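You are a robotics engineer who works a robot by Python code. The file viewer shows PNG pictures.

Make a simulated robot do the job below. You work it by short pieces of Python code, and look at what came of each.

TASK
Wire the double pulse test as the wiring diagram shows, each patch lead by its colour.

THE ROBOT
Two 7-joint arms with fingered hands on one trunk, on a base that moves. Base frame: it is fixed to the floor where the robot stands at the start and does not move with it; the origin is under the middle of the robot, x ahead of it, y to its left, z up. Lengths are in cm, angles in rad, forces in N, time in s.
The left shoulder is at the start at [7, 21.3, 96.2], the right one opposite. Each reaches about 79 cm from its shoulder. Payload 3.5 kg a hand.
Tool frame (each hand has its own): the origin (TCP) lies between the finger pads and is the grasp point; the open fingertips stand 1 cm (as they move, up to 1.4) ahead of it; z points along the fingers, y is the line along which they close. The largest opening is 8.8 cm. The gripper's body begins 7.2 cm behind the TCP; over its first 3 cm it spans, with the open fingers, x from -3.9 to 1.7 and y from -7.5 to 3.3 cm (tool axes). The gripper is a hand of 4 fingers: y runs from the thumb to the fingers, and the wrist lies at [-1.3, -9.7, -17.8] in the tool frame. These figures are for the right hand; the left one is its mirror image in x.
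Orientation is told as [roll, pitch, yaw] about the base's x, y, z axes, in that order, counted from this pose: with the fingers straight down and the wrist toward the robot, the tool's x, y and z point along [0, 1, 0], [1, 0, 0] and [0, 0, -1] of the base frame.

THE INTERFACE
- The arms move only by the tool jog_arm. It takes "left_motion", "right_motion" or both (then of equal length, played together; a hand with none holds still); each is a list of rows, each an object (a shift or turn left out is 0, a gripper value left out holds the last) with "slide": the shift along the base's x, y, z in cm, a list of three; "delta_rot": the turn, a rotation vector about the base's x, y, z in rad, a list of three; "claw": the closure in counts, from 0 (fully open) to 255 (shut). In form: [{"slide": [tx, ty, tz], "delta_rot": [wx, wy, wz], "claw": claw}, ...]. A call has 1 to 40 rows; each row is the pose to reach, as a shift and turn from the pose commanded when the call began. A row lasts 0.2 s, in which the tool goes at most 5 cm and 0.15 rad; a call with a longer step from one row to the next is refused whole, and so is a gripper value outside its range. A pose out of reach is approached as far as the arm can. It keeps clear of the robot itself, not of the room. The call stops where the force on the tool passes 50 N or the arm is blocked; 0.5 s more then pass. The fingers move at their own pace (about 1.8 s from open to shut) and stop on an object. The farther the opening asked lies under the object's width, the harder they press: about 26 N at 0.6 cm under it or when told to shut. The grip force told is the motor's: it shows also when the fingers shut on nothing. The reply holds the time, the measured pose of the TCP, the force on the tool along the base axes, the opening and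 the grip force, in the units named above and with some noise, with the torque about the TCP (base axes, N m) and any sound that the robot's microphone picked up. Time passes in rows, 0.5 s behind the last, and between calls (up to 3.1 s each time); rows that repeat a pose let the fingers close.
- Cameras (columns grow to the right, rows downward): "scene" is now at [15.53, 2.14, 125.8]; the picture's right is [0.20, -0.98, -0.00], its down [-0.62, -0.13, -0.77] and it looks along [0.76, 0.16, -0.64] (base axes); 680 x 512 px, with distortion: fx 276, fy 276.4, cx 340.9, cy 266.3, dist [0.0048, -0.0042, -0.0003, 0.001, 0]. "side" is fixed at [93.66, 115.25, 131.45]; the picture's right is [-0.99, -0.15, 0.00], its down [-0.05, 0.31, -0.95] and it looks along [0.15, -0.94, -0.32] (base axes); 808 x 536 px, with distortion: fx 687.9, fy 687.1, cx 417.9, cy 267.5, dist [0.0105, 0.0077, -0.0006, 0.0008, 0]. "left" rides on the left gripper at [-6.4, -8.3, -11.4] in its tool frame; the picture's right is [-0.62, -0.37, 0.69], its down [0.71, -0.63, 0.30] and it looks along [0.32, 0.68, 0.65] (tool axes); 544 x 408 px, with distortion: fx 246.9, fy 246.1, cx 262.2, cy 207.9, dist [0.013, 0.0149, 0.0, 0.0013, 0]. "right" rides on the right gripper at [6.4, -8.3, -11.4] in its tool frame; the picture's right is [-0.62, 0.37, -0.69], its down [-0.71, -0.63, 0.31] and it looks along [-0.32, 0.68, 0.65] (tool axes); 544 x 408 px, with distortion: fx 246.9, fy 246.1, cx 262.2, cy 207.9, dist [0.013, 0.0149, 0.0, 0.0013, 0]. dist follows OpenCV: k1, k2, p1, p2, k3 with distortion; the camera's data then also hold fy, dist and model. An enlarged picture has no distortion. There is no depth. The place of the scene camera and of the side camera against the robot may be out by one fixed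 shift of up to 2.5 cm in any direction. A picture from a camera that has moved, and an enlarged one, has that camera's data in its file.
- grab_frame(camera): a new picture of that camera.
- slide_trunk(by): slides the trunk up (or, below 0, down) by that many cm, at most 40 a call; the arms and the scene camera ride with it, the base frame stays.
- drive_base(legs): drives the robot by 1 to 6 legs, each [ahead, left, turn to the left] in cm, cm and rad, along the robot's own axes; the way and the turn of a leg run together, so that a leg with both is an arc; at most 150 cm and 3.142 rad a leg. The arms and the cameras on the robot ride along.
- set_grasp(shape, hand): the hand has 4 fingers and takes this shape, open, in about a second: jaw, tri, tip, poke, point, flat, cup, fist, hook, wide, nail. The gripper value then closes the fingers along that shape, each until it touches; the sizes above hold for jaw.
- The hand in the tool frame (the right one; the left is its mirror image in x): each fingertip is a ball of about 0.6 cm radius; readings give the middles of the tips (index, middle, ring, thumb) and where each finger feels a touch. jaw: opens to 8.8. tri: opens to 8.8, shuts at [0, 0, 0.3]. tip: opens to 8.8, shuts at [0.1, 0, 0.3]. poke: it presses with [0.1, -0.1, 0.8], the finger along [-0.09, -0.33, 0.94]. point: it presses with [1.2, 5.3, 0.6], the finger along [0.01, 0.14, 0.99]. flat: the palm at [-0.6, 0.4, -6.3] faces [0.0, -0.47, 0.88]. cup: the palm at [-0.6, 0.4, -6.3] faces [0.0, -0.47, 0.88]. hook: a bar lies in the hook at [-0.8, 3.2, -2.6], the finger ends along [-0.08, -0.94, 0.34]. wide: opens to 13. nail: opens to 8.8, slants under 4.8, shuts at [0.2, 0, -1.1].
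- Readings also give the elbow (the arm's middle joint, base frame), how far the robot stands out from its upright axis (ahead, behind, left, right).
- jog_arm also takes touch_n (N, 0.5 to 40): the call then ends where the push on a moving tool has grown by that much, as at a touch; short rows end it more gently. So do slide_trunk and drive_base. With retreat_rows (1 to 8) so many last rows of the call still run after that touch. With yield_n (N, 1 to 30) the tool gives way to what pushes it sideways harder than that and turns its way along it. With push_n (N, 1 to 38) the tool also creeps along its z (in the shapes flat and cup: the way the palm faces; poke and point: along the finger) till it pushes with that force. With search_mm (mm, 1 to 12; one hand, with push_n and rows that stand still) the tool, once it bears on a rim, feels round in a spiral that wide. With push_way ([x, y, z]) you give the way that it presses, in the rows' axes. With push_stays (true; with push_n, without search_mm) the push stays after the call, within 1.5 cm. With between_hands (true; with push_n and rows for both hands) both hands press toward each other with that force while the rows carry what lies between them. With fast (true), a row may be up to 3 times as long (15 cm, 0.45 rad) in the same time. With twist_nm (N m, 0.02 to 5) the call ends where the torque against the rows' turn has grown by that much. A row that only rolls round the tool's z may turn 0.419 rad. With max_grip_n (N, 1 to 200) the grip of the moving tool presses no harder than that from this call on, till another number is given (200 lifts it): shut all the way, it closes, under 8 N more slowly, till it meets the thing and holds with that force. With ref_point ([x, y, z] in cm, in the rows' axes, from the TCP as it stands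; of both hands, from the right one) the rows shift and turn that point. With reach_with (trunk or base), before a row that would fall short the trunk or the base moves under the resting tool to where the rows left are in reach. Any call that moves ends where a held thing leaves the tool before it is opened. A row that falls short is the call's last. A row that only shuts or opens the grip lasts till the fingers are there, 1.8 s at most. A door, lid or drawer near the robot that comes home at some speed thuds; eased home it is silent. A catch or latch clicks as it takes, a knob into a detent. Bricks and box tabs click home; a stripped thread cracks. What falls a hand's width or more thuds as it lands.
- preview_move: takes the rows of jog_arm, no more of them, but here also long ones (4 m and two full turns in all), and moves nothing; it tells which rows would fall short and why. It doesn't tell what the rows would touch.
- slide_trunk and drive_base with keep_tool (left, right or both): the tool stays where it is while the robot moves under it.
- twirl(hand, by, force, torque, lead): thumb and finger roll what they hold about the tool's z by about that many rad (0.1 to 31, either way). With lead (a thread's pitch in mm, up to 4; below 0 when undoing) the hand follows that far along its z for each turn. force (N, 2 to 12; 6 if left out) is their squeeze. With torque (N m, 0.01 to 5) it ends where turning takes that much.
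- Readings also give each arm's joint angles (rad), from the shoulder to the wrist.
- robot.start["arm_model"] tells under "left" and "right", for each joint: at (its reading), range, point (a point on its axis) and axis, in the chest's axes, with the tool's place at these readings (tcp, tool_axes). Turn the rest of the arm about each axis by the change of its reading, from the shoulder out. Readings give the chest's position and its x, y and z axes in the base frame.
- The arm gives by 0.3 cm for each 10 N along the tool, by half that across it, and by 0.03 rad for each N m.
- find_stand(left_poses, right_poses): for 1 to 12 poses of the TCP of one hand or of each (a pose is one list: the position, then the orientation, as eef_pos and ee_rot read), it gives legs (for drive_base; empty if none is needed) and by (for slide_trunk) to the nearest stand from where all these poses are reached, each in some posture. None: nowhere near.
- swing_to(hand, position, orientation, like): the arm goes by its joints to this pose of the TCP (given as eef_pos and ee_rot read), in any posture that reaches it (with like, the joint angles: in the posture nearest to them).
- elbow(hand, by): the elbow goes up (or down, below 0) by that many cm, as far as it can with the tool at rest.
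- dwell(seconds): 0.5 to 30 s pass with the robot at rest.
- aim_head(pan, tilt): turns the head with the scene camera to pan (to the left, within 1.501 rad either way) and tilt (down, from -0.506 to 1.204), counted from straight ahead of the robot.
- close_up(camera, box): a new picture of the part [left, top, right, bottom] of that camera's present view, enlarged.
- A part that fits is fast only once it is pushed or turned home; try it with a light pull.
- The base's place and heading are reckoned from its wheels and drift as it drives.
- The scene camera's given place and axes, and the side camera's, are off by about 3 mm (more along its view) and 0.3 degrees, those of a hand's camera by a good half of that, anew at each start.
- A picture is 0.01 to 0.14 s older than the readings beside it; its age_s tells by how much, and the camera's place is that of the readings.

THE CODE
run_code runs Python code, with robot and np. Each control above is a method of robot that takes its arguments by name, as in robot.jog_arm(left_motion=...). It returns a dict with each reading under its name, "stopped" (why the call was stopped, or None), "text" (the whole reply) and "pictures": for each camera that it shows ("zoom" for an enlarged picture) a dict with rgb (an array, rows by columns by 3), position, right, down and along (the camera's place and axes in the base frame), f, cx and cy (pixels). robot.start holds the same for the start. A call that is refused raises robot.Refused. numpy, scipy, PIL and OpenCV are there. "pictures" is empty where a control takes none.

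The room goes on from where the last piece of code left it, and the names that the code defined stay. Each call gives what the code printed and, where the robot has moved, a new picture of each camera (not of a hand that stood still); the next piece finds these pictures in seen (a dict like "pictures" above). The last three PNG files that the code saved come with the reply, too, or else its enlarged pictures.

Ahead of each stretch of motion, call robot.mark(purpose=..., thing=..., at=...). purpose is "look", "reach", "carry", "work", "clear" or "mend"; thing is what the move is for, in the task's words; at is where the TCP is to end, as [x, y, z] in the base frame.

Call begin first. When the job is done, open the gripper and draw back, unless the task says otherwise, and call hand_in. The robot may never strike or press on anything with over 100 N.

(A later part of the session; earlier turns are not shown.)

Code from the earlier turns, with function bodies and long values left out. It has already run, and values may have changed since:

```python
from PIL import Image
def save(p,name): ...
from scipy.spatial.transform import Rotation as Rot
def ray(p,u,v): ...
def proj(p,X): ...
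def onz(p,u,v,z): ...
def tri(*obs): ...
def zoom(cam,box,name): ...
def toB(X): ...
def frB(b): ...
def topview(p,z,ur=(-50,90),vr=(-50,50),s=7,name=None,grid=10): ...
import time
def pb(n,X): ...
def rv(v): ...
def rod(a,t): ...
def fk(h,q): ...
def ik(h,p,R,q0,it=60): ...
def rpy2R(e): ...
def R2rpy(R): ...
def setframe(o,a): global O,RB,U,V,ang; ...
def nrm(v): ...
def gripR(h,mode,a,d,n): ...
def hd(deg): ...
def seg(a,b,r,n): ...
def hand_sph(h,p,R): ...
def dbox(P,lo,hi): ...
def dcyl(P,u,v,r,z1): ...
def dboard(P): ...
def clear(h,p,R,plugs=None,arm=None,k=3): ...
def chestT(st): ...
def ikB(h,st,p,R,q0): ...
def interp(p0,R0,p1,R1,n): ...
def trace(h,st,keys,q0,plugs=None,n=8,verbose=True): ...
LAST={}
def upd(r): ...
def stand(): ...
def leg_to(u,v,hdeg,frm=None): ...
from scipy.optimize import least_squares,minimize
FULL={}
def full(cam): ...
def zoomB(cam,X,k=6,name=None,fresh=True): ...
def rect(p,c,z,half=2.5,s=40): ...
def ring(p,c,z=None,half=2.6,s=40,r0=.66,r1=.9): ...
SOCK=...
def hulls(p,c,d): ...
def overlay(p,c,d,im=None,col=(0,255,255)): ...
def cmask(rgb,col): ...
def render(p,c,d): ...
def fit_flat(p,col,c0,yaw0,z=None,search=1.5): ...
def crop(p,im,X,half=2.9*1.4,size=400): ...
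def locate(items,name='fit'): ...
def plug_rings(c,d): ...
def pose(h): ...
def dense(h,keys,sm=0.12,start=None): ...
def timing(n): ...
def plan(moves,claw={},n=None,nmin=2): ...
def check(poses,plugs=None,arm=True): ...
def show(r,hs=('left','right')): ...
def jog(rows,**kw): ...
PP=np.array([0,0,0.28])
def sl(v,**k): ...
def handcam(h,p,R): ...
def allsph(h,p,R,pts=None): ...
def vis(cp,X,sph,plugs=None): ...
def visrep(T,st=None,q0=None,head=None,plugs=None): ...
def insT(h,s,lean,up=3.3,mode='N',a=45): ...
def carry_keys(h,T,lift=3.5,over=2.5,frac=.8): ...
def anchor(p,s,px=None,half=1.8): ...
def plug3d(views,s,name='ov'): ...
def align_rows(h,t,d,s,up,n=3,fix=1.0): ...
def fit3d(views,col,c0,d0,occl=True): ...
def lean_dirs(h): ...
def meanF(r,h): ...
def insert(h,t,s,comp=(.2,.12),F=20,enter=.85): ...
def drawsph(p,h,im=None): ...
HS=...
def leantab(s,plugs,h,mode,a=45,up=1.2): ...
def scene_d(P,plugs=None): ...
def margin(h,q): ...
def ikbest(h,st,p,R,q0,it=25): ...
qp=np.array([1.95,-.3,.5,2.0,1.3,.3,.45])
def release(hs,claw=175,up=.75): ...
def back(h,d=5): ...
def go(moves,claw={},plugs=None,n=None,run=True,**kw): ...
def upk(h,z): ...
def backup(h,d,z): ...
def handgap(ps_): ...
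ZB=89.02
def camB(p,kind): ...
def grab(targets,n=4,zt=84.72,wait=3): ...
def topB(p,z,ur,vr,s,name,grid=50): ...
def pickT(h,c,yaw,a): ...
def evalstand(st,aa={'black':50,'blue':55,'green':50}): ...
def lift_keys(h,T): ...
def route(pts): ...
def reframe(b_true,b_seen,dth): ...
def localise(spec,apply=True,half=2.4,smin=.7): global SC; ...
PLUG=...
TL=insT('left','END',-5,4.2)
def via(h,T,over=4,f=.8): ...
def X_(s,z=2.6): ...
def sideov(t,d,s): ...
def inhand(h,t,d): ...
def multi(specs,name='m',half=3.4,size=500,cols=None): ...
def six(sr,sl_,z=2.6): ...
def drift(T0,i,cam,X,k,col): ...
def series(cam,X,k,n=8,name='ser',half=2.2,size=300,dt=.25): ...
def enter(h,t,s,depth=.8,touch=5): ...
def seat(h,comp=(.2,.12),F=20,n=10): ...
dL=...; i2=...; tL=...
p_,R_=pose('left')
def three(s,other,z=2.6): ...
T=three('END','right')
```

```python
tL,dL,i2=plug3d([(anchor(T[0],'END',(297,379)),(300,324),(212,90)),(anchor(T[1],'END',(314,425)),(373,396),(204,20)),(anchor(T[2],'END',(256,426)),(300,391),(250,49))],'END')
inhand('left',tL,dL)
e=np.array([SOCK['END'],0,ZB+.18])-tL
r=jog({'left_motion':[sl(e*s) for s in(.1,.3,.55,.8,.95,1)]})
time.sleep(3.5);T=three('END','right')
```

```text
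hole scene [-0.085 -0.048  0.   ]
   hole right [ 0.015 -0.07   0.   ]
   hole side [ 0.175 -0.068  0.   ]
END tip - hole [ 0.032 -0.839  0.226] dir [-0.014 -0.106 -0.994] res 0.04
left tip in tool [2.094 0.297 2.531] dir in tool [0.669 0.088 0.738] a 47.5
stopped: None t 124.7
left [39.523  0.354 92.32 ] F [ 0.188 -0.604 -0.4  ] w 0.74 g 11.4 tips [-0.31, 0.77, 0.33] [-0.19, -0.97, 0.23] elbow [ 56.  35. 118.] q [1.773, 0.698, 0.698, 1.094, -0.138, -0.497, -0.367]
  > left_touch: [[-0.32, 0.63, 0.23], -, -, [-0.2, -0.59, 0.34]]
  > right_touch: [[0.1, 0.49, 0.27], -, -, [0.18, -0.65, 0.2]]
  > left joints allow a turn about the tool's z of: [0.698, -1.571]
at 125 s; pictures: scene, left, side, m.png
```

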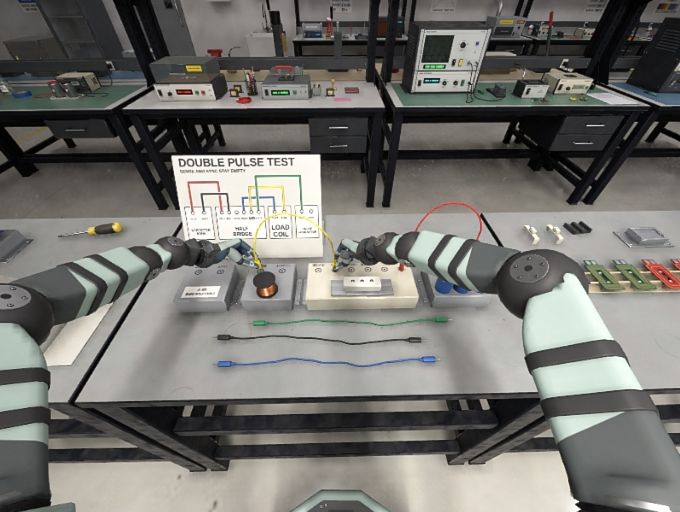

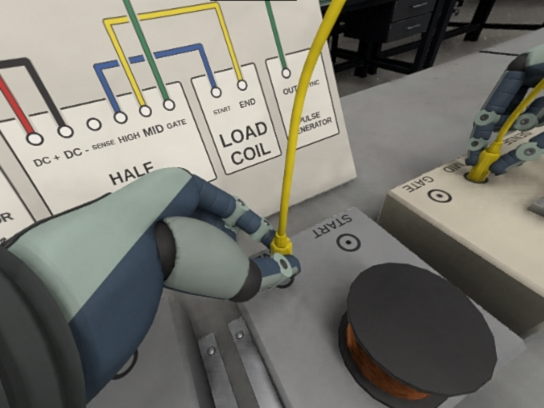

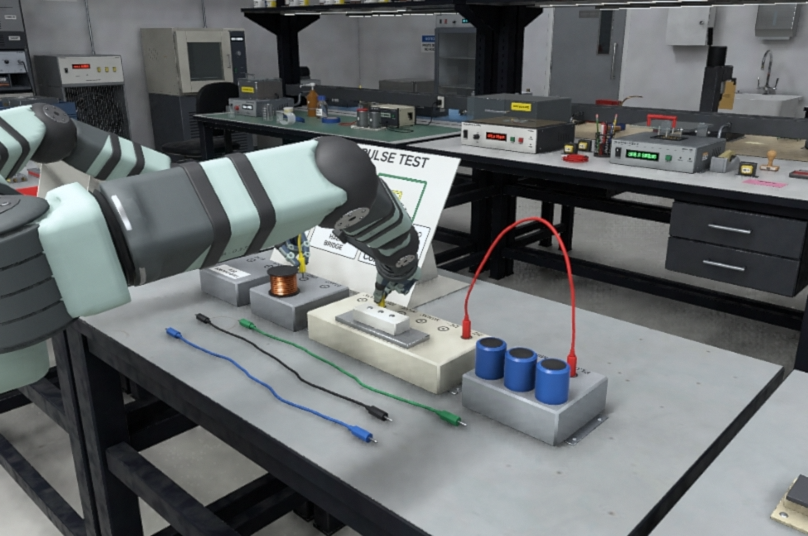

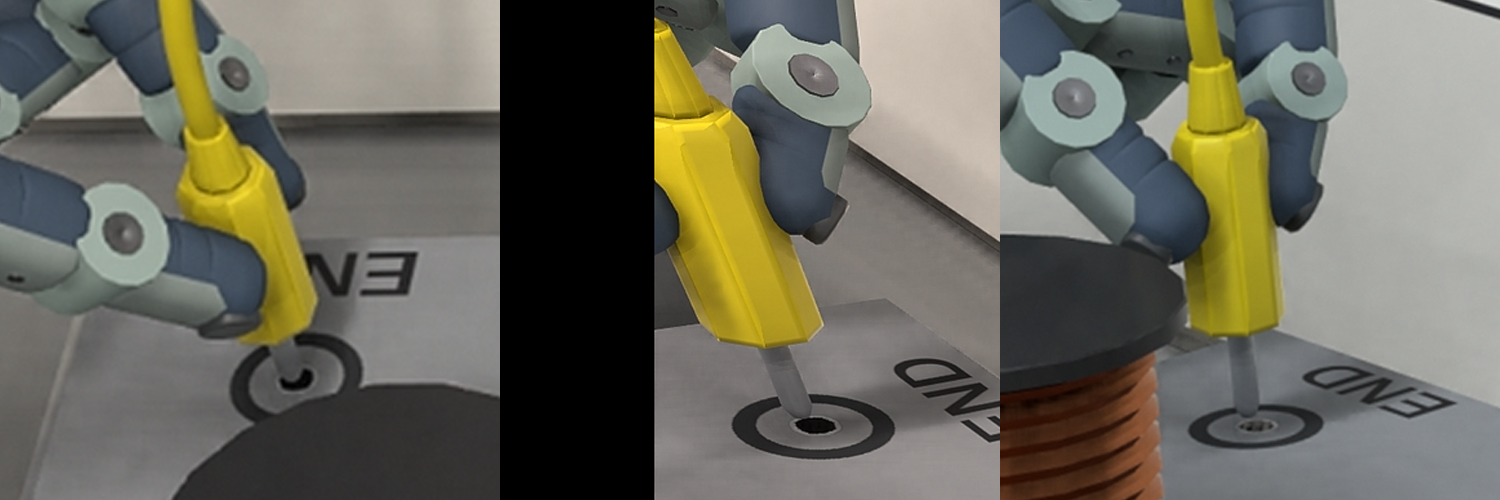

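```python
tL,dL,i2=plug3d([(anchor(T[0],'END',(297,379)),(295,378),(206,131)),(anchor(T[1],'END',(315,425)),(302,416),None),(anchor(T[2],'END',(256,426)),(247,415),(211,64))],'END')
def plug_in(h,t,d,s,depth=.8,comp=(.2,.12)):
    "enter along the plug's axis, then stand it upright and press home"
    e=np.array([SOCK[s],0,ZB])-t;dz=-e[2]+depth;z0=max(0,-e[2]-.12);zs=pose(h)[0][2];ax=d*[1,1,0]
    rows=[sl(e*[1,1,0]+[0,0,-z]+ax*k) for z,k in ((z0*.5,0),(z0,0),(z0+(dz-z0)*.35,.2),(z0+(dz-z0)*.7,1.0),(dz,2.0))]
    r=jog({h+'_motion':rows},touch_n=6);went=zs-pose(h)[0][2]+e[2];print('depth by the arm',went)
    if went<.38: return r
    l,th=lean_dirs(h);c=l*comp[0]+th*comp[1]+ax*1.0
    return jog({h+'_motion':[sl(c*min(1,(k+1)/4)) for k in range(9)]},push_n=20,push_way=[0,0,-1])
robot.mark(purpose='work',thing='yellow plug into END',at=list(frB([SOCK['END'],0,ZB+2])))
r=plug_in('left',tL,dL,'END');T=three('END','right')
```

```text
hole scene [-0.088 -0.042  0.   ]
   hole right [ 0.016 -0.081  0.   ]
   hole side [ 0.175 -0.068  0.   ]
END tip - hole [-0.042  0.15   0.15 ] dir [-0.015 -0.05  -0.999] res 0.023
stopped: None t 126.2
left [39.402  0.094 91.71 ] F [-0.545 -0.269  2.6  ] w 0.8 g 23.2 tips [-0.13, 0.88, 0.15] [-0.31, -0.96, 0.18] elbow [ 56.  35. 117.] q [1.742, 0.686, 0.709, 1.061, -0.154, -0.504, -0.365]
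  > left_touch: [[-0.14, 0.76, 0.24], -, -, [-0.23, -0.51, 0.26]]
  > right_touch: [[0.2, 0.62, 0.25], -, -, [0.23, -0.69, 0.25]]
  > left joints allow a turn about the tool's z of: [0.524, -1.396]
depth by the arm 0.46016916107107875
stopped: None t 128.2
left [39.561  0.011 90.82 ] F [ 1.575  1.749 17.2  ] w 0.78 g 26.2 tips [-0.07, 0.72, 0.18] [-0.73, -0.83, 0.19] elbow [ 55.  35. 116.] q [1.691, 0.675, 0.723, 1.014, -0.19, -0.511, -0.368]
  > left_mean force: [0.78, 0.78, 16.61]
  > left_touch: [[-0.09, 0.6, 0.21], -, -, [-0.71, -0.57, 0.05]]
  > right_mean force: [-0.38, -2.4, 16.92]
  > right_touch: [[0.06, 0.52, 0.34], -, -, [0.22, -0.79, 0.2]]
  > left joints allow a turn about the tool's z of: [0.524, -1.396]
at 128 s; pictures: scene, left, side, m.png
```

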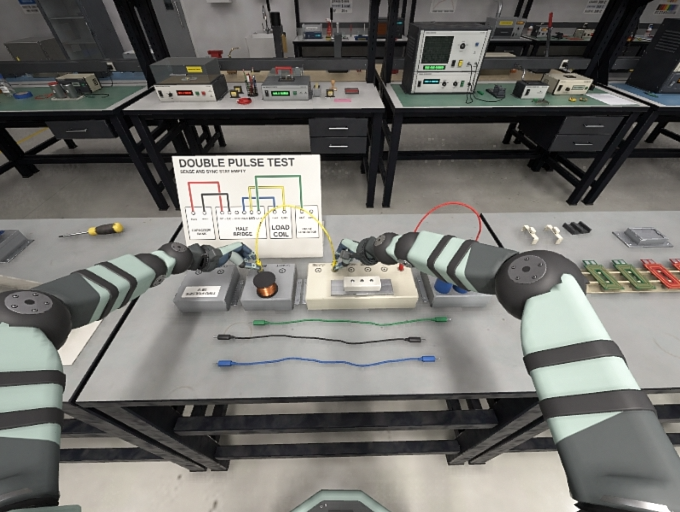

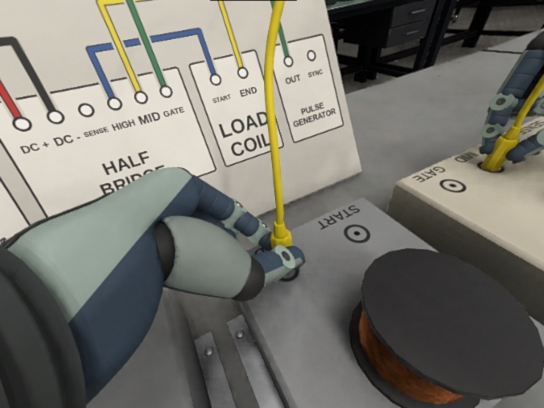

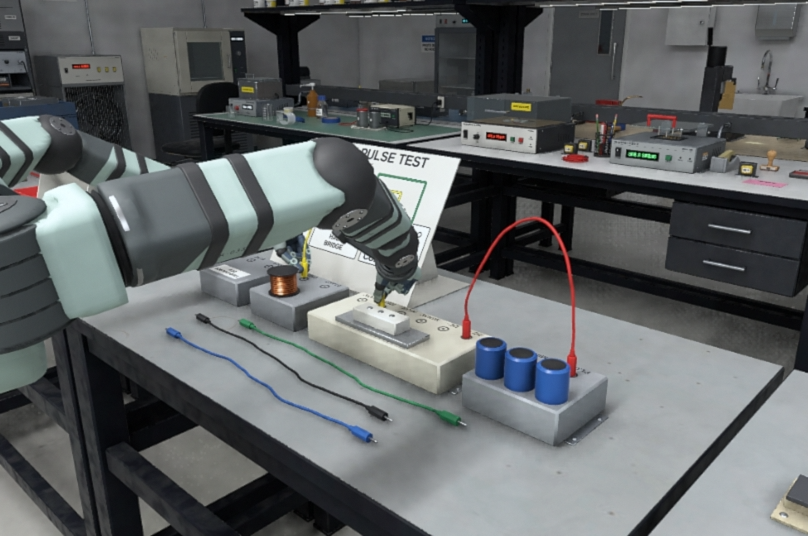

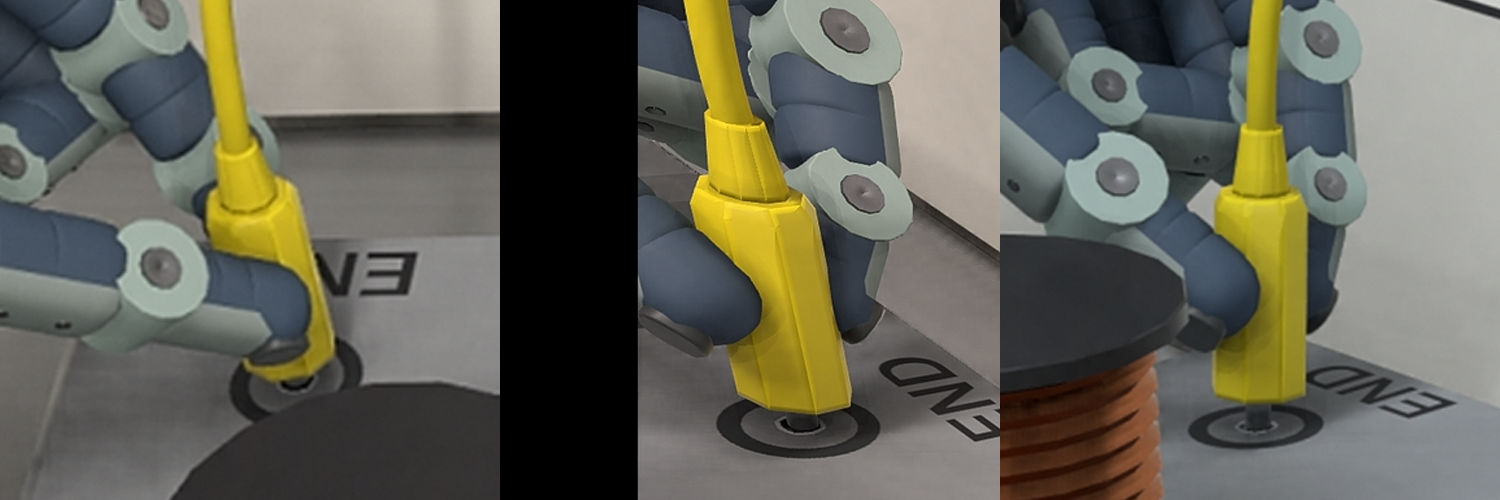

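```python
print(meanF(r,'left'),r['left_wrist_torque'])
r=jog({'left_motion':[sl(np.array([.03,.2,0])*min(1,(k+1)/3)) for k in range(7)]},push_n=21,push_way=[0,0,-1]);print(meanF(r,'left'))
T=three('END','right')
```

```text
[ 0.177  1.089 16.61 ] [-0.03, 0.08, -0.03]
stopped: None t 130.0
left [39.554 -0.117 90.51 ] F [ 2.185  0.217 19.1  ] w 0.78 g 26.8 tips [-0.07, 0.72, 0.18] [-1.06, -0.7, 0.13] elbow [ 55.  35. 116.] q [1.686, 0.681, 0.723, 1.018, -0.199, -0.504, -0.374]
  > left_mean force: [1.01, -1.54, 18.99]
  > left_touch: [[-0.08, 0.6, 0.24], -, -, [-1.06, -0.39, 0.15]]
  > right_mean force: [-0.65, -2.04, 17.23]
  > right_touch: [[0.1, 0.57, 0.26], -, -, [0.21, -0.6, 0.17]]
  > left joints allow a turn about the tool's z of: [0.524, -1.396]
[ 1.719 -0.66  18.99 ]
at 130 s; pictures: scene, left, side, m.png
```

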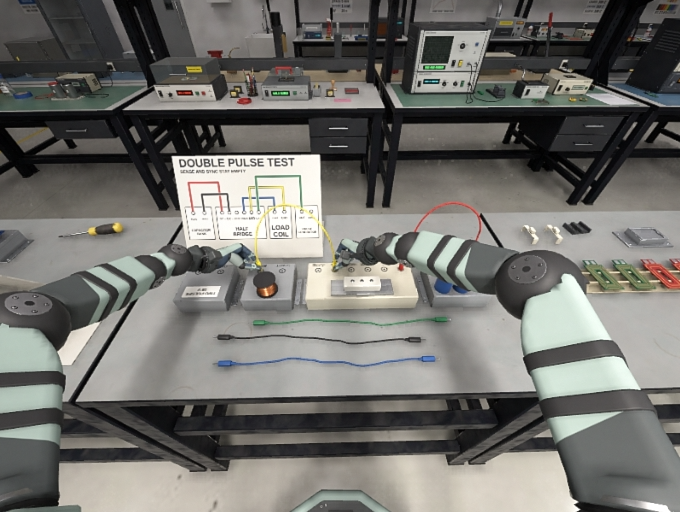

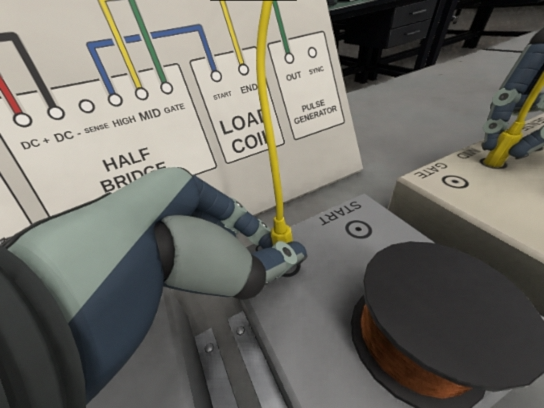

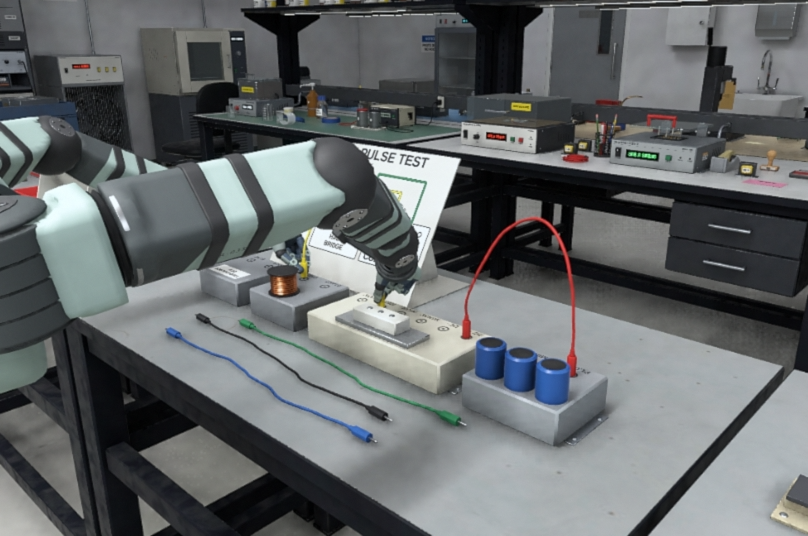

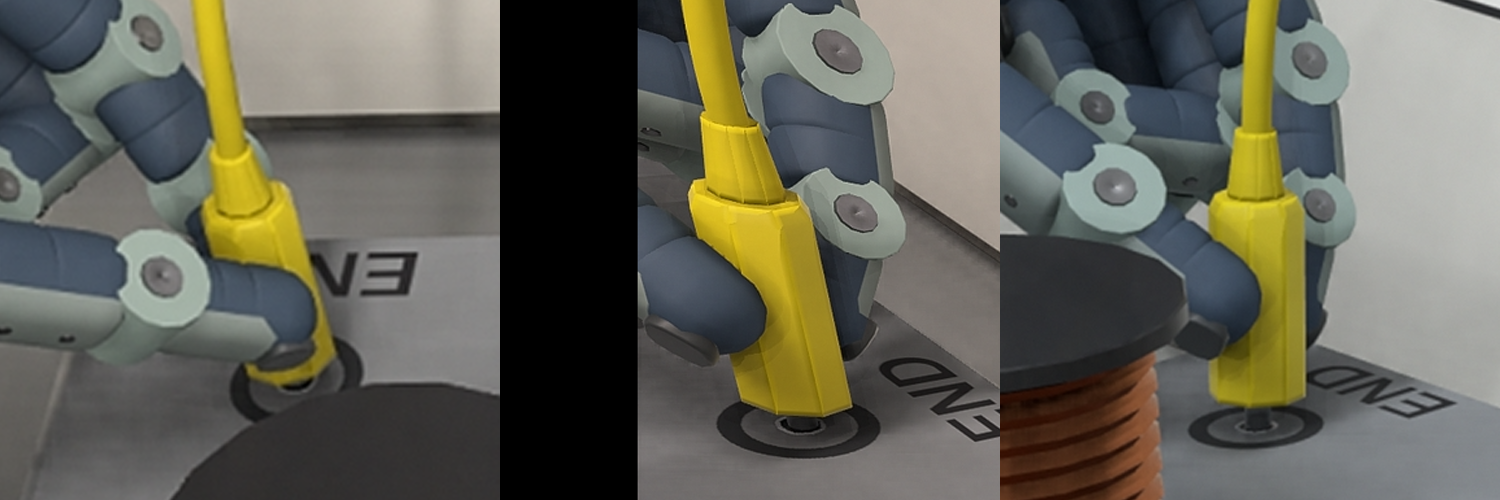

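```python
def sockM(r,h,s):
    F=meanF(r,h);tau=RB.T@np.array(r[h+'_wrist_torque']);rr=(pose(h)[0]-[SOCK[s],0,ZB-.45])/100;print('F',F,'tau',tau,'r',rr*100,'M at pin',tau+np.cross(rr,F))
sockM(r,'left','END');sockM(r,'right','MID')
vs=[anchor(T[0],'END',(297,379)),anchor(T[1],'END',(299,425)),anchor(T[2],'END',(256,426))]
def f(x):
    d=nrm([x[1],x[2],-1]);m=np.array([SOCK['END']+x[3],x[4],ZB]);top=m-d*(3.7+x[0]);e=[]
    for p,nk,pn in zip(vs,[(230,150),(229,120),(256,132)],[None,(301,422),(257,424)]):
        e+=list(proj(p,top)-nk)
        if pn: e+=[proj(p,m)[0]-pn[0]]
    return e+[x[3]*30,x[4]*30]
o_=least_squares(f,[.4,0,0,0,0]);print('gap,du,dv,off',o_.x,np.round(o_.fun,1))
```

```text
F [ 1.719 -0.66  18.99 ] tau [-0.144  0.081 -0.02 ] r [ 0.274 -0.117  1.94 ] M at pin [-0.154  0.062 -0.02 ]
F [ 0.664 -2.035 17.23 ] tau [-0.063 -0.033  0.02 ] r [-0.396 -0.099  2.25 ] M at pin [-0.034  0.05   0.029]
   hole scene [-0.088 -0.047  0.   ]
   hole right [0.09  0.064 0.   ]
   hole side [ 0.175 -0.068  0.   ]
gap,du,dv,off [ 0.443 -0.027  0.083 -0.006 -0.018] [-0.1 -1.3 -0.7  1.4 -0.4 -0.1 -0.3  0.3 -0.2 -0.5]
at 130 s; pictures: none, as the robot has not moved
```

```python
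robot.mark(purpose='mend',thing='yellow plug in END',at=list(frB([SOCK['END'],0,ZB+2.3])))
def unload(hs,n=5):
    return jog({h+'_motion':[sl([0,0,0]) for _ in range(n)] for h in hs},push_n=1,push_way=[0,0,-1])
r=unload(['left','right']);T=three('END','right')
```

```text
stopped: None t 131.3
left [39.717 -0.086 90.67 ] F [-0.309 -1.454  2.5  ] w 0.75 g 26.1 tips [-0.07, 0.72, 0.18] [-0.91, -0.72, 0.18] elbow [ 56.  35. 117.] q [1.731, 0.695, 0.7, 1.07, -0.171, -0.492, -0.374]
right [18.176 -0.116 90.93 ] F [ 1.551 -1.471  1.6  ] w 0.44 g 25.3 tips [0.03, 0.58, 0.29] [0.07, -1.0, 0.12] elbow [ -7.  31. 119.] q [1.763, 0.182, 0.824, 1.093, 0.148, -0.145, -0.344]
  > left_mean force: [-0.11, -1.33, 7.82]
  > left_touch: [[-0.13, 0.6, 0.23], -, -, [-0.86, -0.35, 0.05]]
  > right_mean force: [0.52, -1.94, 6.98]
  > right_touch: [[0.07, 0.45, 0.31], -, -, [0.1, -0.59, 0.17]]
  > left joints allow a turn about the tool's z of: [0.524, -1.571]
  > right joints allow a turn about the tool's z of: [1.047, -0.698]
at 131 s; pictures: scene, side, m.png
```

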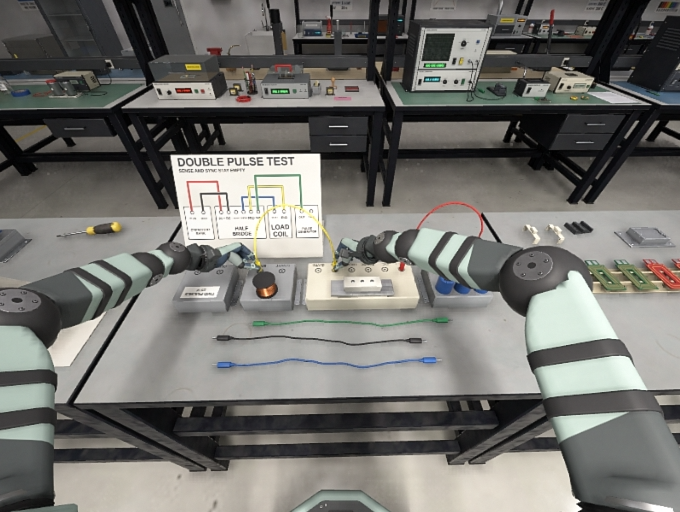

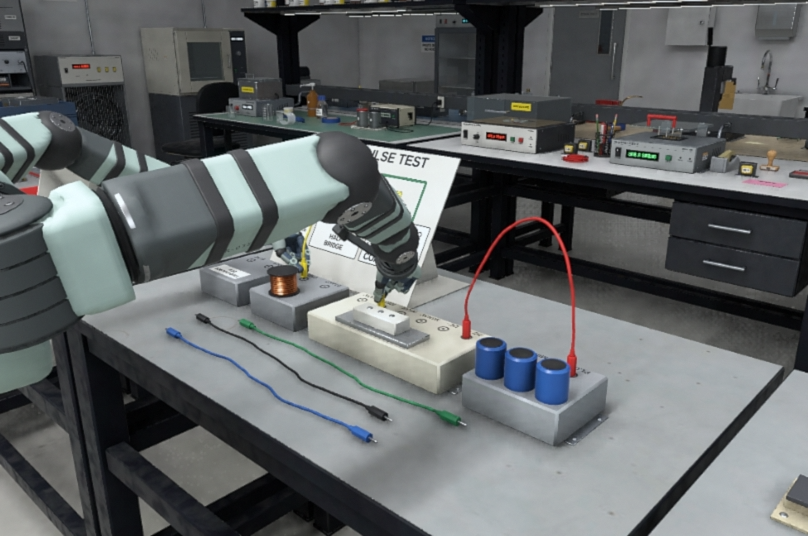

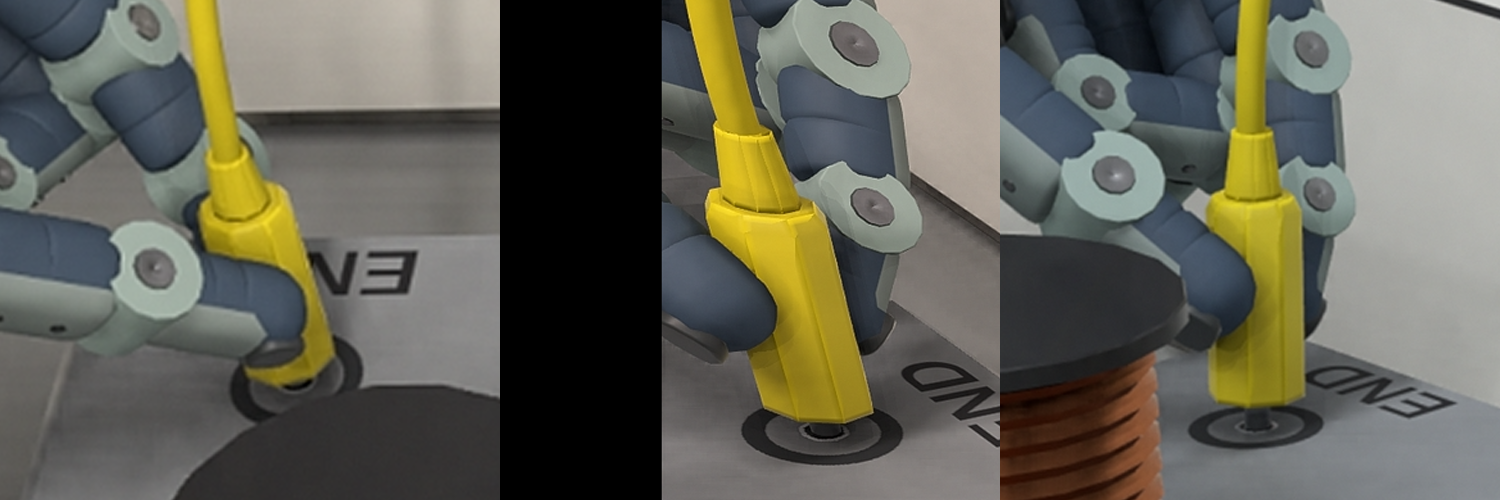

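```python
p_,R_=pose('left');tp=np.array(LAST['left_fingertips']);mid=p_+R_@((tp[0]+tp[3])/2);print('mid',mid,'now',p_+R_@PP)
g=np.array([mid[0]-.05,mid[1]+.14,ZB+2.15]);w=np.array([-.08,0,0]);Rn=rv(w)@R_;dl=g-Rn@PP-p_;print(dl)
W=[round(float(x),4) for x in RB@w]
r=jog({'left_motion':[sl([0,0,.1],claw=195),sl([0,0,.1],claw=195),sl(dl*.6,delta_rot=[x*.6 for x in W]),sl(dl,delta_rot=W),sl(dl,delta_rot=W),sl(dl,delta_rot=W,claw=255),sl(dl,delta_rot=W,claw=255),sl(dl,delta_rot=W,claw=255)]})
T=three('END','right');sockM(r,'left','END')
```

```text
mid [39.235 -0.039 90.865] now [39.529 -0.074 90.463]
[-0.344  0.192  0.708]
stopped: None t 134.4
left [39.367  0.365 91.24 ] F [ 1.655 -1.273  0.4  ] w 0.7 g 12.1 tips [0.03, 1.18, 0.34] [-0.04, -0.61, 0.22] elbow [ 57.  36. 117.] q [1.752, 0.731, 0.691, 1.155, -0.211, -0.405, -0.424]
  > left_mean force: [0.34, -0.73, 0.07]
  > left_touch: [[-0.11, 0.8, 0.38], -, -, [-0.15, -0.43, 0.4]]
  > right_mean force: [0.68, -2.97, 1.78]
  > right_touch: [[0.2, 0.56, 0.29], -, -, [0.06, -0.72, 0.16]]
  > left joints allow a turn about the tool's z of: [0.698, -1.745]
F [ 0.702 -0.394  0.07 ] tau [-0.016 -0.012  0.03 ] r [0.087 0.365 2.67 ] M at pin [-0.005  0.007  0.027]
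at 134 s; pictures: scene, left, side, m.png
```

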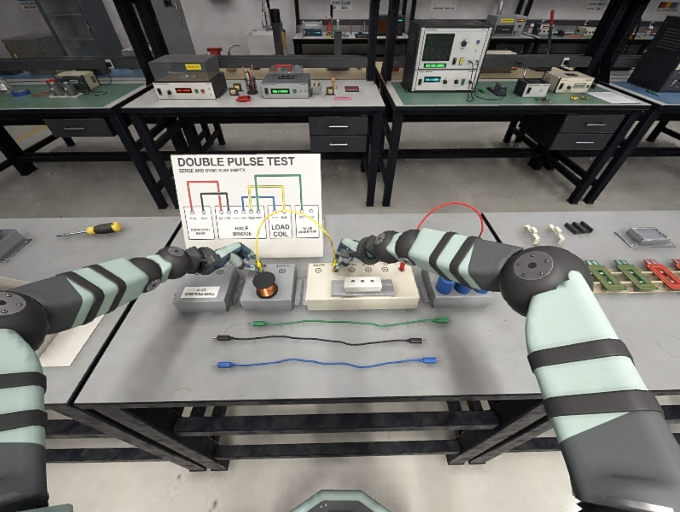

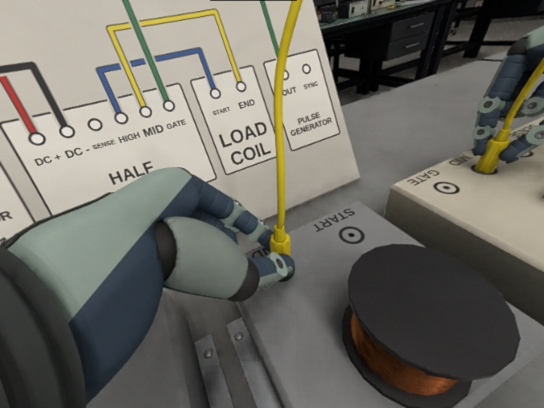

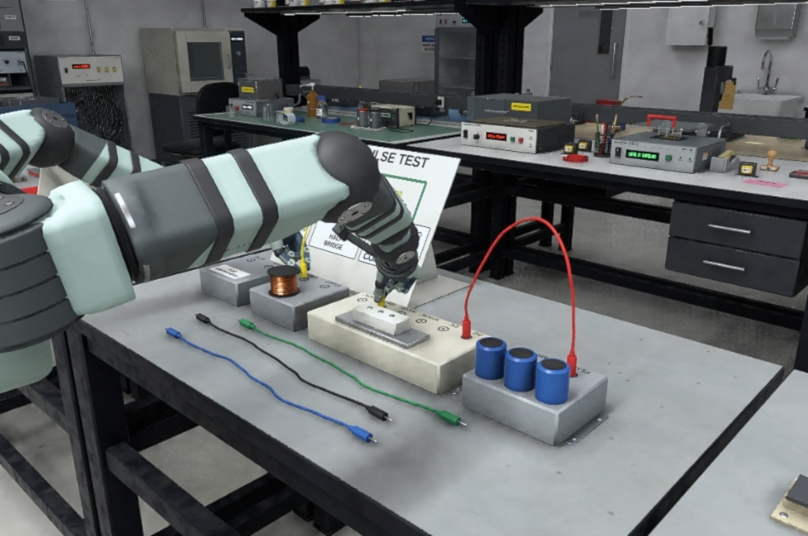

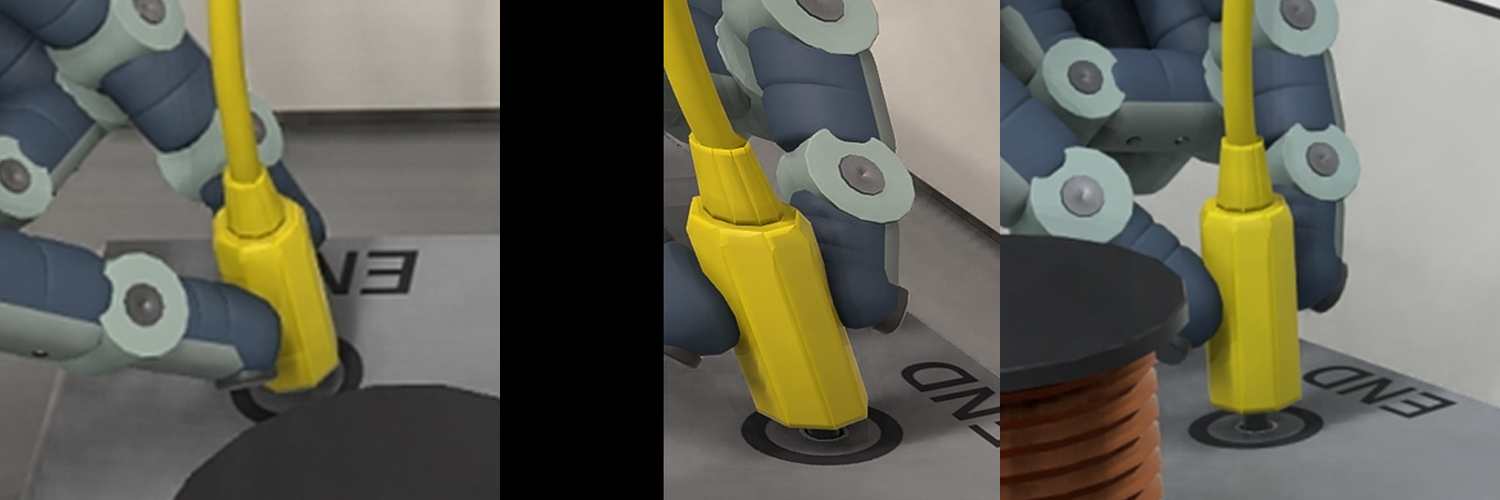

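```python
robot.mark(purpose='work',thing='yellow plug into END',at=list(frB([SOCK['END'],0,ZB+1.7])))
r=seat('left',comp=(.2,.03),n=9);sockM(r,'left','END');T=three('END','right')
```

```text
stopped: None t 136.5
left [39.763  0.243 90.11 ] F [ 6.882  3.106 17.6  ] w 0.71 g 26.3 tips [-0.07, 0.94, 0.31] [-0.63, -0.53, 0.0] elbow [ 57.  36. 116.] q [1.689, 0.721, 0.709, 1.098, -0.258, -0.417, -0.426]
  > left_mean force: [4.37, -0.77, 15.55]
  > left_touch: [[-0.19, 0.63, 0.3], -, -, [-0.7, -0.18, 0.18]]
  > right_mean force: [-0.37, -5.05, 0.5]
  > right_touch: [[0.11, 0.52, 0.29], -, -, [0.05, -0.7, 0.17]]
  > left joints allow a turn about the tool's z of: [0.524, -1.571]
  > heard: snap
F [ 3.997  1.928 15.55 ] tau [-0.078  0.092 -0.04 ] r [0.483 0.243 1.54 ] M at pin [-0.07   0.078 -0.04 ]
at 136 s; pictures: scene, left, side, m.png
```

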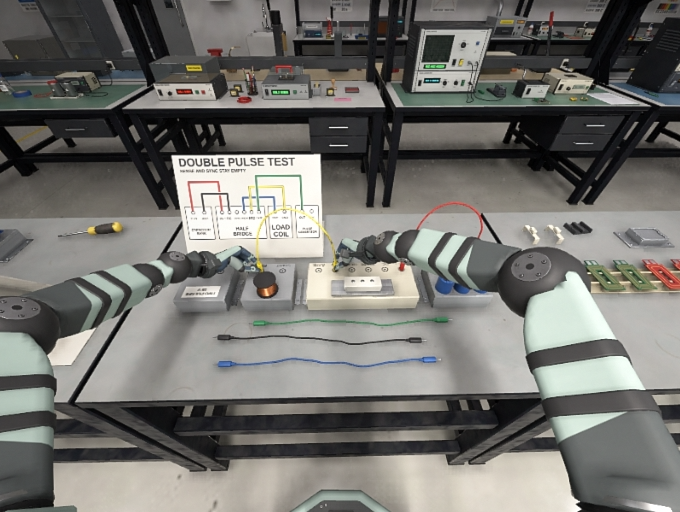

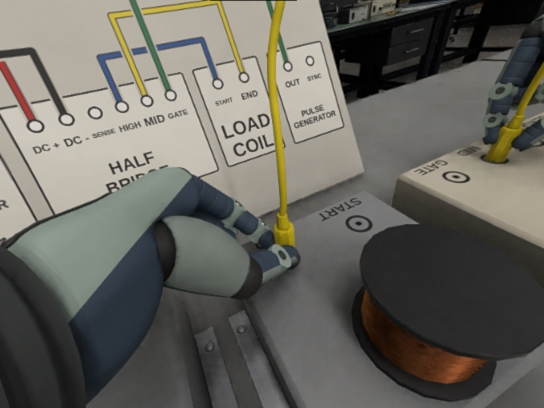

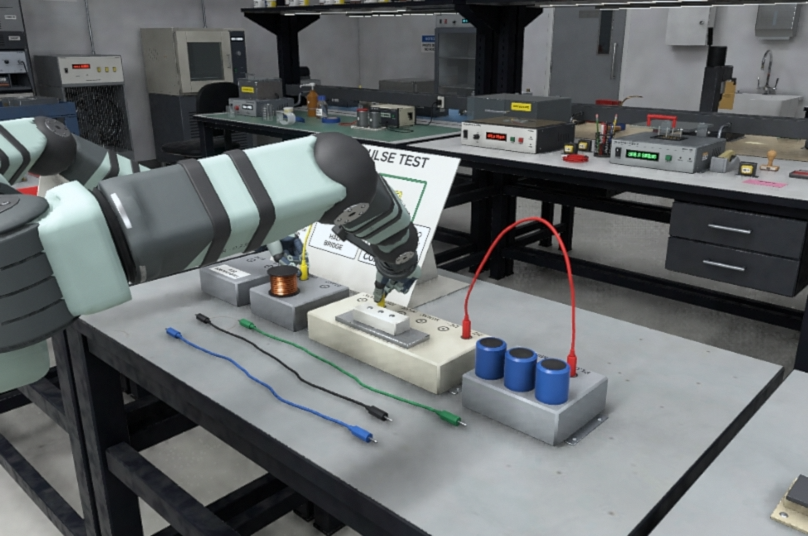

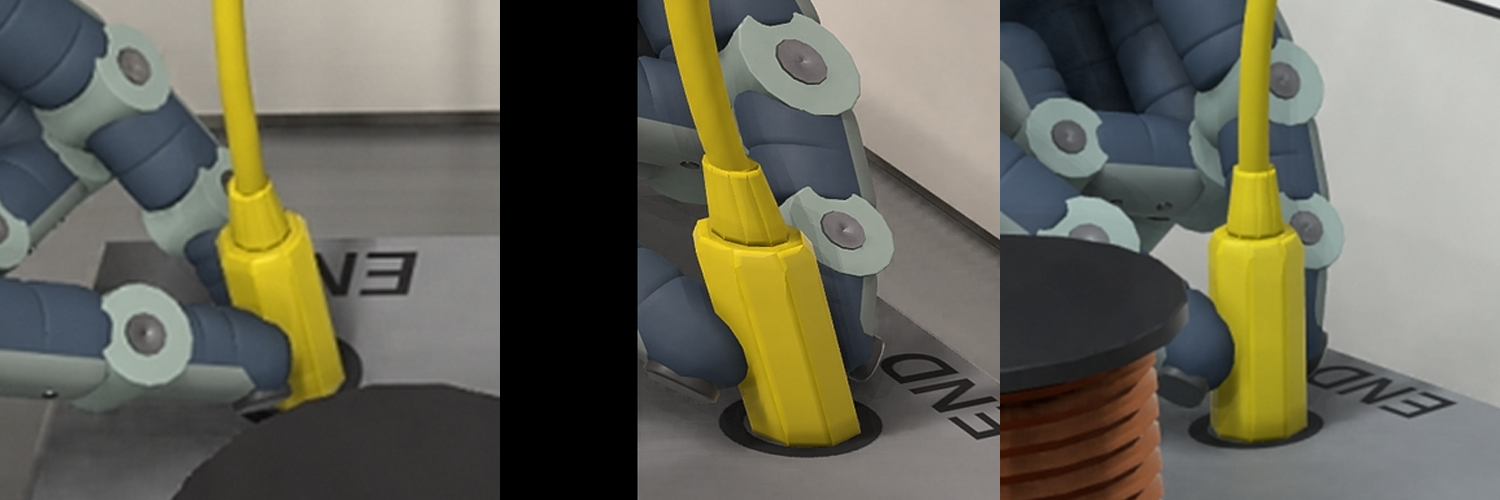

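```python
plugged=['PLUS','DC+','MID','END']
s0=stand();print(np.round(s0,1))
A_,ya,B_,yb=PLUG['blue']
for dz in(0,-8,-14):
  for a in(50,52,55,58):
    st=(s0[0],s0[1],s0[2],s0[3]+dz);o=[]
    for h,c,y in(('right',A_,ya),('left',B_,yb)):
        q,ok,_=ikbest(h,st,*pickT(h,c,y,a),qp,12);o.append(round(margin(h,q),2) if ok else -1)
    print(dz,a,o)
for a in(50,55,58):
    for up in(1.2,1.7):
        print('START',a,up,[(l,)+[x for x in clear('left',*insT('left','START',l,up,'N',a),k=9) if x[2]!='coilbox'][0][:2] for l in range(310,366,7)])
        print('HIGH',a,up,[(l,)+[x for x in clear('right',*insT('right','HIGH',l,up,'N',a),k=9) if x[2]!='hb'][0][:2] for l in range(165,226,15)])
```

```text
[ 18.3  67.  -90.9 115.2]
0 50 [0.03, 0.1]
0 52 [0.01, 0.08]
0 55 [-1, 0.05]
0 58 [-1, 0.02]
-8 50 [0.09, 0.16]
-8 52 [0.07, 0.13]
-8 55 [0.03, 0.09]
-8 58 [-1, 0.06]
-14 50 [0.15, 0.15]
-14 52 [0.12, 0.16]
-14 55 [0.08, 0.15]
-14 58 [0.05, 0.12]
START 50 1.2 [(310, 0.1, 'thumb'), (317, 0.0, 'thumb'), (324, 0.2, 'thumb'), (331, 0.6, 'thumb'), (338, 0.8, 'ring'), (345, 0.3, 'ring'), (352, 0.0, 'ring'), (359, 0.1, 'palm')]
HIGH 50 1.2 [(165, 1.3, 'thumb'), (180, 1.7, 'thumb'), (195, 2.3, 'thumb'), (210, 2.7, 'thumb'), (225, 2.8, 'idx')]
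START 50 1.7 [(310, 0.5, 'thumb'), (317, 0.4, 'thumb'), (324, 0.6, 'thumb'), (331, 0.9, 'thumb'), (338, 0.8, 'ring'), (345, 0.3, 'ring'), (352, 0.1, 'ring'), (359, 0.2, 'ring')]
HIGH 50 1.7 [(165, 1.6, 'thumb'), (180, 2.0, 'thumb'), (195, 2.5, 'thumb'), (210, 2.9, 'thumb'), (225, 2.8, 'idx')]
START 55 1.2 [(310, 0.4, 'thumb'), (317, 0.4, 'thumb'), (324, 0.7, 'thumb'), (331, 1.0, 'thumb'), (338, 0.9, 'ring'), (345, 0.5, 'ring'), (352, 0.3, 'ring'), (359, 0.4, 'ring')]
HIGH 55 1.2 [(165, 1.4, 'thumb'), (180, 1.8, 'thumb'), (195, 2.3, 'thumb'), (210, 2.7, 'thumb'), (225, 2.7, 'idx')]
START 55 1.7 [(310, 0.8, 'thumb'), (317, 0.8, 'thumb'), (324, 1.0, 'thumb'), (331, 1.3, 'thumb'), (338, 1.0, 'ring'), (345, 0.6, 'ring'), (352, 0.4, 'ring'), (359, 0.5, 'ring')]
HIGH 55 1.7 [(165, 1.7, 'thumb'), (180, 2.0, 'thumb'), (195, 2.5, 'thumb'), (210, 2.9, 'thumb'), (225, 2.7, 'idx')]
START 58 1.2 [(310, 0.6, 'thumb'), (317, 0.7, 'thumb'), (324, 0.9, 'thumb'), (331, 1.3, 'thumb'), (338, 1.0, 'ring'), (345, 0.7, 'ring'), (352, 0.5, 'ring'), (359, 0.6, 'ring')]
HIGH 58 1.2 [(165, 1.5, 'thumb'), (180, 1.9, 'thumb'), (195, 2.3, 'thumb'), (210, 2.7, 'thumb'), (225, 2.7, 'idx')]
START 58 1.7 [(310, 1.0, 'thumb'), (317, 1.1, 'thumb'), (324, 1.3, 'thumb'), (331, 1.6, 'thumb'), (338, 1.2, 'ring'), (345, 0.8, 'ring'), (352, 0.7, 'ring'), (359, 0.8, 'ring')]
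HIGH 58 1.7 [(165, 1.8, 'thumb'), (180, 2.0, 'thumb'), (195, 2.5, 'thumb'), (210, 3.0, 'thumb'), (225, 2.7, 'idx')]
at 136 s; pictures: none, as the robot has not moved
```

```python
HS['thumb']=seg((0,-3.6,-7.3),(0,-3.2,-5),1.25,2)+seg((0,-2.8,-3.6),(0,-1.9,-1.4),.82,3)
HN=[k for k in HS for _ in HS[k]];HA=np.array([s for k in HS for s in HS[k]])
def legs_d(h,p,R,socks):
    c,r_=hand_sph(h,p,R);o={}
    for s in socks:
        d=dcyl(c,SOCK[s],0,.22,ZB+12)-r_;i=d.argmin();o[s]=(round(float(d[i]),1),HN[i])
    return o
for a in(55,58,60):
    for up in(1.3,1.8):
        print('START',a,up,[(l,)+[x for x in clear('left',*insT('left','START',l,up,'N',a),k=9) if x[2]!='coilbox'][0] for l in range(40,71,6)])
print([legs_d('left',*insT('left','START',l,1.6,'N',58),['END']) for l in(40,52,64)])
for dz in(-8,-12):
    st=(s0[0],s0[1],s0[2],s0[3]+dz);print(st)
    q,_=trace('left',st,[pickT('left',B_,yb,58)],qp);print(margin('left',ikbest('left',st,*pickT('left',B_,yb,58),q,15)[0]));trace('left',st,[insT('left','START',10,10,'N',58),insT('left','START',52,1.6,'N',58)],q)
    q,_=trace('right',st,[pickT('right',A_,ya,50)],qp);trace('right',st,[insT('right','HIGH',180,10,'N',50),insT('right','HIGH',178,1.6,'N',50)],q)
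    for lr in(165,180,195): visrep({'right':insT('right','HIGH',lr,3.5,'N',50),'left':insT('left','START',52,3.5,'N',58)},st=st,head=camB(FULL['scene'],'scene')['position']+[0,0,dz])
```

```text
START 55 1.3 [(40, 0.1, 'ring', 'plugEND'), (46, 0.1, 'ring', 'coil'), (52, -0.1, 'ring', 'coil'), (58, -0.1, 'ring', 'coil'), (64, -0.1, 'ring', 'coil'), (70, -0.4, 'ring', 'coil')]
START 55 1.8 [(40, 0.1, 'ring', 'plugEND'), (46, 0.4, 'ring', 'coil'), (52, 0.3, 'ring', 'coil'), (58, 0.3, 'ring', 'coil'), (64, 0.2, 'ring', 'coil'), (70, -0.3, 'ring', 'coil')]
START 58 1.3 [(40, 0.1, 'ring', 'plugEND'), (46, 0.4, 'ring', 'coil'), (52, 0.2, 'ring', 'coil'), (58, 0.2, 'ring', 'coil'), (64, 0.2, 'ring', 'coil'), (70, -0.3, 'ring', 'coil')]
START 58 1.8 [(40, 0.2, 'ring', 'plugEND'), (46, 0.5, 'ring', 'plugEND'), (52, 0.6, 'ring', 'coil'), (58, 0.6, 'ring', 'coil'), (64, 0.4, 'ring', 'coil'), (70, -0.1, 'ring', 'coil')]
START 60 1.3 [(40, 0.1, 'ring', 'plugEND'), (46, 0.4, 'ring', 'plugEND'), (52, 0.4, 'ring', 'coil'), (58, 0.4, 'ring', 'coil'), (64, 0.3, 'ring', 'coil'), (70, -0.2, 'ring', 'coil')]
START 60 1.8 [(40, 0.3, 'ring', 'plugEND'), (46, 0.6, 'ring', 'plugEND'), (52, 0.8, 'ring', 'coil'), (58, 0.8, 'ring', 'coil'), (64, 0.5, 'ring', 'coil'), (70, 0.1, 'ring', 'coil')]
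[{'END': (0.5, 'mid')}, {'END': (1.2, 'mid')}, {'END': (1.7, 'mid')}]
(np.float64(18.313617535129215), np.float64(67.04814902204319), np.float64(-90.93347550489901), 107.23)
left [43.113 24.65  84.898] ok [ 2.13 -0.31  0.52  2.23  1.43  0.17  0.39] elbow [ 29.  35. 120.] [(0.5, 'idx', 'table'), (11.0, 'mid', 'coilbox'), (12.0, 'mid', 'pg')]
0.06634801426818138
left [33.356  0.026 99.257] ok [ 2.2   0.56  0.82  1.38  0.5  -0.21 -0.16] elbow [ 53.  37. 121.] [(6.6, 'ring', 'plugEND'), (7.2, 'thumb', 'coil'), (10.5, 'idx', 'coilbox')]
left [33.301  0.117 90.857] ok [2.06 0.31 0.87 1.47 0.97 0.3  0.68] elbow [ 46.  33. 119.] [(0.4, 'ring', 'coil'), (0.9, 'ring', 'plugEND'), (2.1, 'idx', 'coilbox')]
right [-2.106 24.5   84.93 ] ok [ 2.2  -0.31  0.66  2.18  1.38  0.13  0.35] elbow [  7.  36. 122.] [(0.6, 'idx', 'table'), (10.9, 'mid', 'hb'), (12.0, 'mid', 'module')]
right [13.7    0.    99.234] ok [ 2.02  0.4   1.02  1.25  0.41 -0.26 -0.18] elbow [-13.  34. 118.] [(7.9, 'idx', 'plugMID'), (8.2, 'thumb', 'module'), (10.0, 'ring', 'hb')]
right [13.7    0.006 90.834] ok [ 1.87  0.41  0.99  1.29  0.3  -0.1  -0.21] elbow [-13.  33. 114.] [(1.6, 'ring', 'hb'), (2.0, 'thumb', 'module'), (4.3, 'idx', 'plugMID')]
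  right True [(2.8, 'thumb', 'module'), (3.5, 'ring', 'hb'), (4.4, 'thumb', 'plugMID')]
  left True [(1.3, 'ring', 'coil'), (1.3, 'ring', 'plugEND'), (4.0, 'idx', 'coilbox')]
   pin of right {'side': (0.6,), 'scene': (0.8,), 'right': (-0.5, (242, 278)), 'left': (1.1, (826, 489))}
   pin of left {'side': (-0.2,), 'scene': (0.8,), 'right': (1.3, (-32, 232)), 'left': (-0.4, (287, 274))}
  right True [(3.0, 'thumb', 'module'), (3.5, 'ring', 'hb'), (4.6, 'idx', 'plugMID')]
  left True [(1.3, 'ring', 'coil'), (1.3, 'ring', 'plugEND'), (4.0, 'idx', 'coilbox')]
   pin of right {'side': (0.6,), 'scene': (1.0,), 'right': (-0.5, (242, 278)), 'left': (1.3, (826, 489))}
   pin of left {'side': (-1.2,), 'scene': (0.8,), 'right': (1.4, (33, 187)), 'left': (-0.4, (287, 274))}
  right True [(3.3, 'thumb', 'module'), (3.5, 'ring', 'hb'), (4.1, 'idx', 'plugMID')]
  left True [(1.3, 'ring', 'coil'), (1.3, 'ring', 'plugEND'), (4.0, 'idx', 'coilbox')]
   pin of right {'side': (0.6,), 'scene': (1.1,), 'right': (-0.5, (242, 278)), 'left': (1.4, (826, 489))}
   pin of left {'side': (-2.2,), 'scene': (0.8,), 'right': (1.5, (90, 160)), 'left': (-0.4, (287, 274))}
(np.float64(18.313617535129215), np.float64(67.04814902204319), np.float64(-90.93347550489901), 103.23)
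left [43.113 24.65  84.898] ok [ 2.28 -0.26  0.59  2.3   1.42  0.12  0.31] elbow [ 30.  37. 120.] [(0.5, 'idx', 'table'), (11.0, 'mid', 'coilbox'), (12.0, 'mid', 'pg')]
0.1021291555007619
left [33.356  0.026 99.257] ok [ 2.25  0.55  0.87  1.33  0.58 -0.28 -0.18] elbow [ 53.  38. 118.] [(6.6, 'ring', 'plugEND'), (7.2, 'thumb', 'coil'), (10.5, 'idx', 'coilbox')]
left [33.301  0.117 90.857] ok [2.13 0.31 0.9  1.46 1.02 0.23 0.65] elbow [ 46.  34. 117.] [(0.4, 'ring', 'coil'), (0.9, 'ring', 'plugEND'), (2.1, 'idx', 'coilbox')]
right [-2.106 24.5   84.93 ] ok [ 2.33 -0.25  0.73  2.23  1.38  0.06  0.27] elbow [  6.  38. 121.] [(0.6, 'idx', 'table'), (10.9, 'mid', 'hb'), (12.0, 'mid', 'module')]
right [13.7    0.    99.234] ok [ 2.08  0.39  1.06  1.2   0.48 -0.33 -0.18] elbow [-12.  35. 116.] [(7.9, 'idx', 'plugMID'), (8.2, 'thumb', 'module'), (10.0, 'ring', 'hb')]
right [13.7    0.006 90.834] ok [ 1.94  0.42  1.03  1.29  0.39 -0.15 -0.2 ] elbow [-13.  34. 112.] [(1.6, 'ring', 'hb'), (2.0, 'thumb', 'module'), (4.3, 'idx', 'plugMID')]
  right True [(2.8, 'thumb', 'module'), (3.5, 'ring', 'hb'), (4.4, 'thumb', 'plugMID')]
  left True [(1.3, 'ring', 'coil'), (1.3, 'ring', 'plugEND'), (4.0, 'idx', 'coilbox')]
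   pin of right {'side': (0.6,), 'scene': (1.0,), 'right': (-0.5, (242, 278)), 'left': (1.1, (826, 489))}
   pin of left {'side': (-2.1,), 'scene': (1.3,), 'right': (1.3, (-32, 232)), 'left': (-0.4, (287, 274))}
  right True [(3.0, 'thumb', 'module'), (3.5, 'ring', 'hb'), (4.6, 'idx', 'plugMID')]
  left True [(1.3, 'ring', 'coil'), (1.3, 'ring', 'plugEND'), (4.0, 'idx', 'coilbox')]
   pin of right {'side': (0.6,), 'scene': (1.1,), 'right': (-0.5, (242, 278)), 'left': (1.3, (826, 489))}
   pin of left {'side': (-3.2,), 'scene': (1.3,), 'right': (1.4, (33, 187)), 'left': (-0.4, (287, 274))}
  right True [(3.3, 'thumb', 'module'), (3.5, 'ring', 'hb'), (4.1, 'idx', 'plugMID')]
  left True [(1.3, 'ring', 'coil'), (1.3, 'ring', 'plugEND'), (4.0, 'idx', 'coilbox')]
   pin of right {'side': (0.6,), 'scene': (1.2,), 'right': (-0.5, (242, 278)), 'left': (1.4, (826, 489))}
   pin of left {'side': (-3.9,), 'scene': (1.3,), 'right': (1.5, (90, 160)), 'left': (-0.4, (287, 274))}
at 136 s; pictures: none, as the robot has not moved
```

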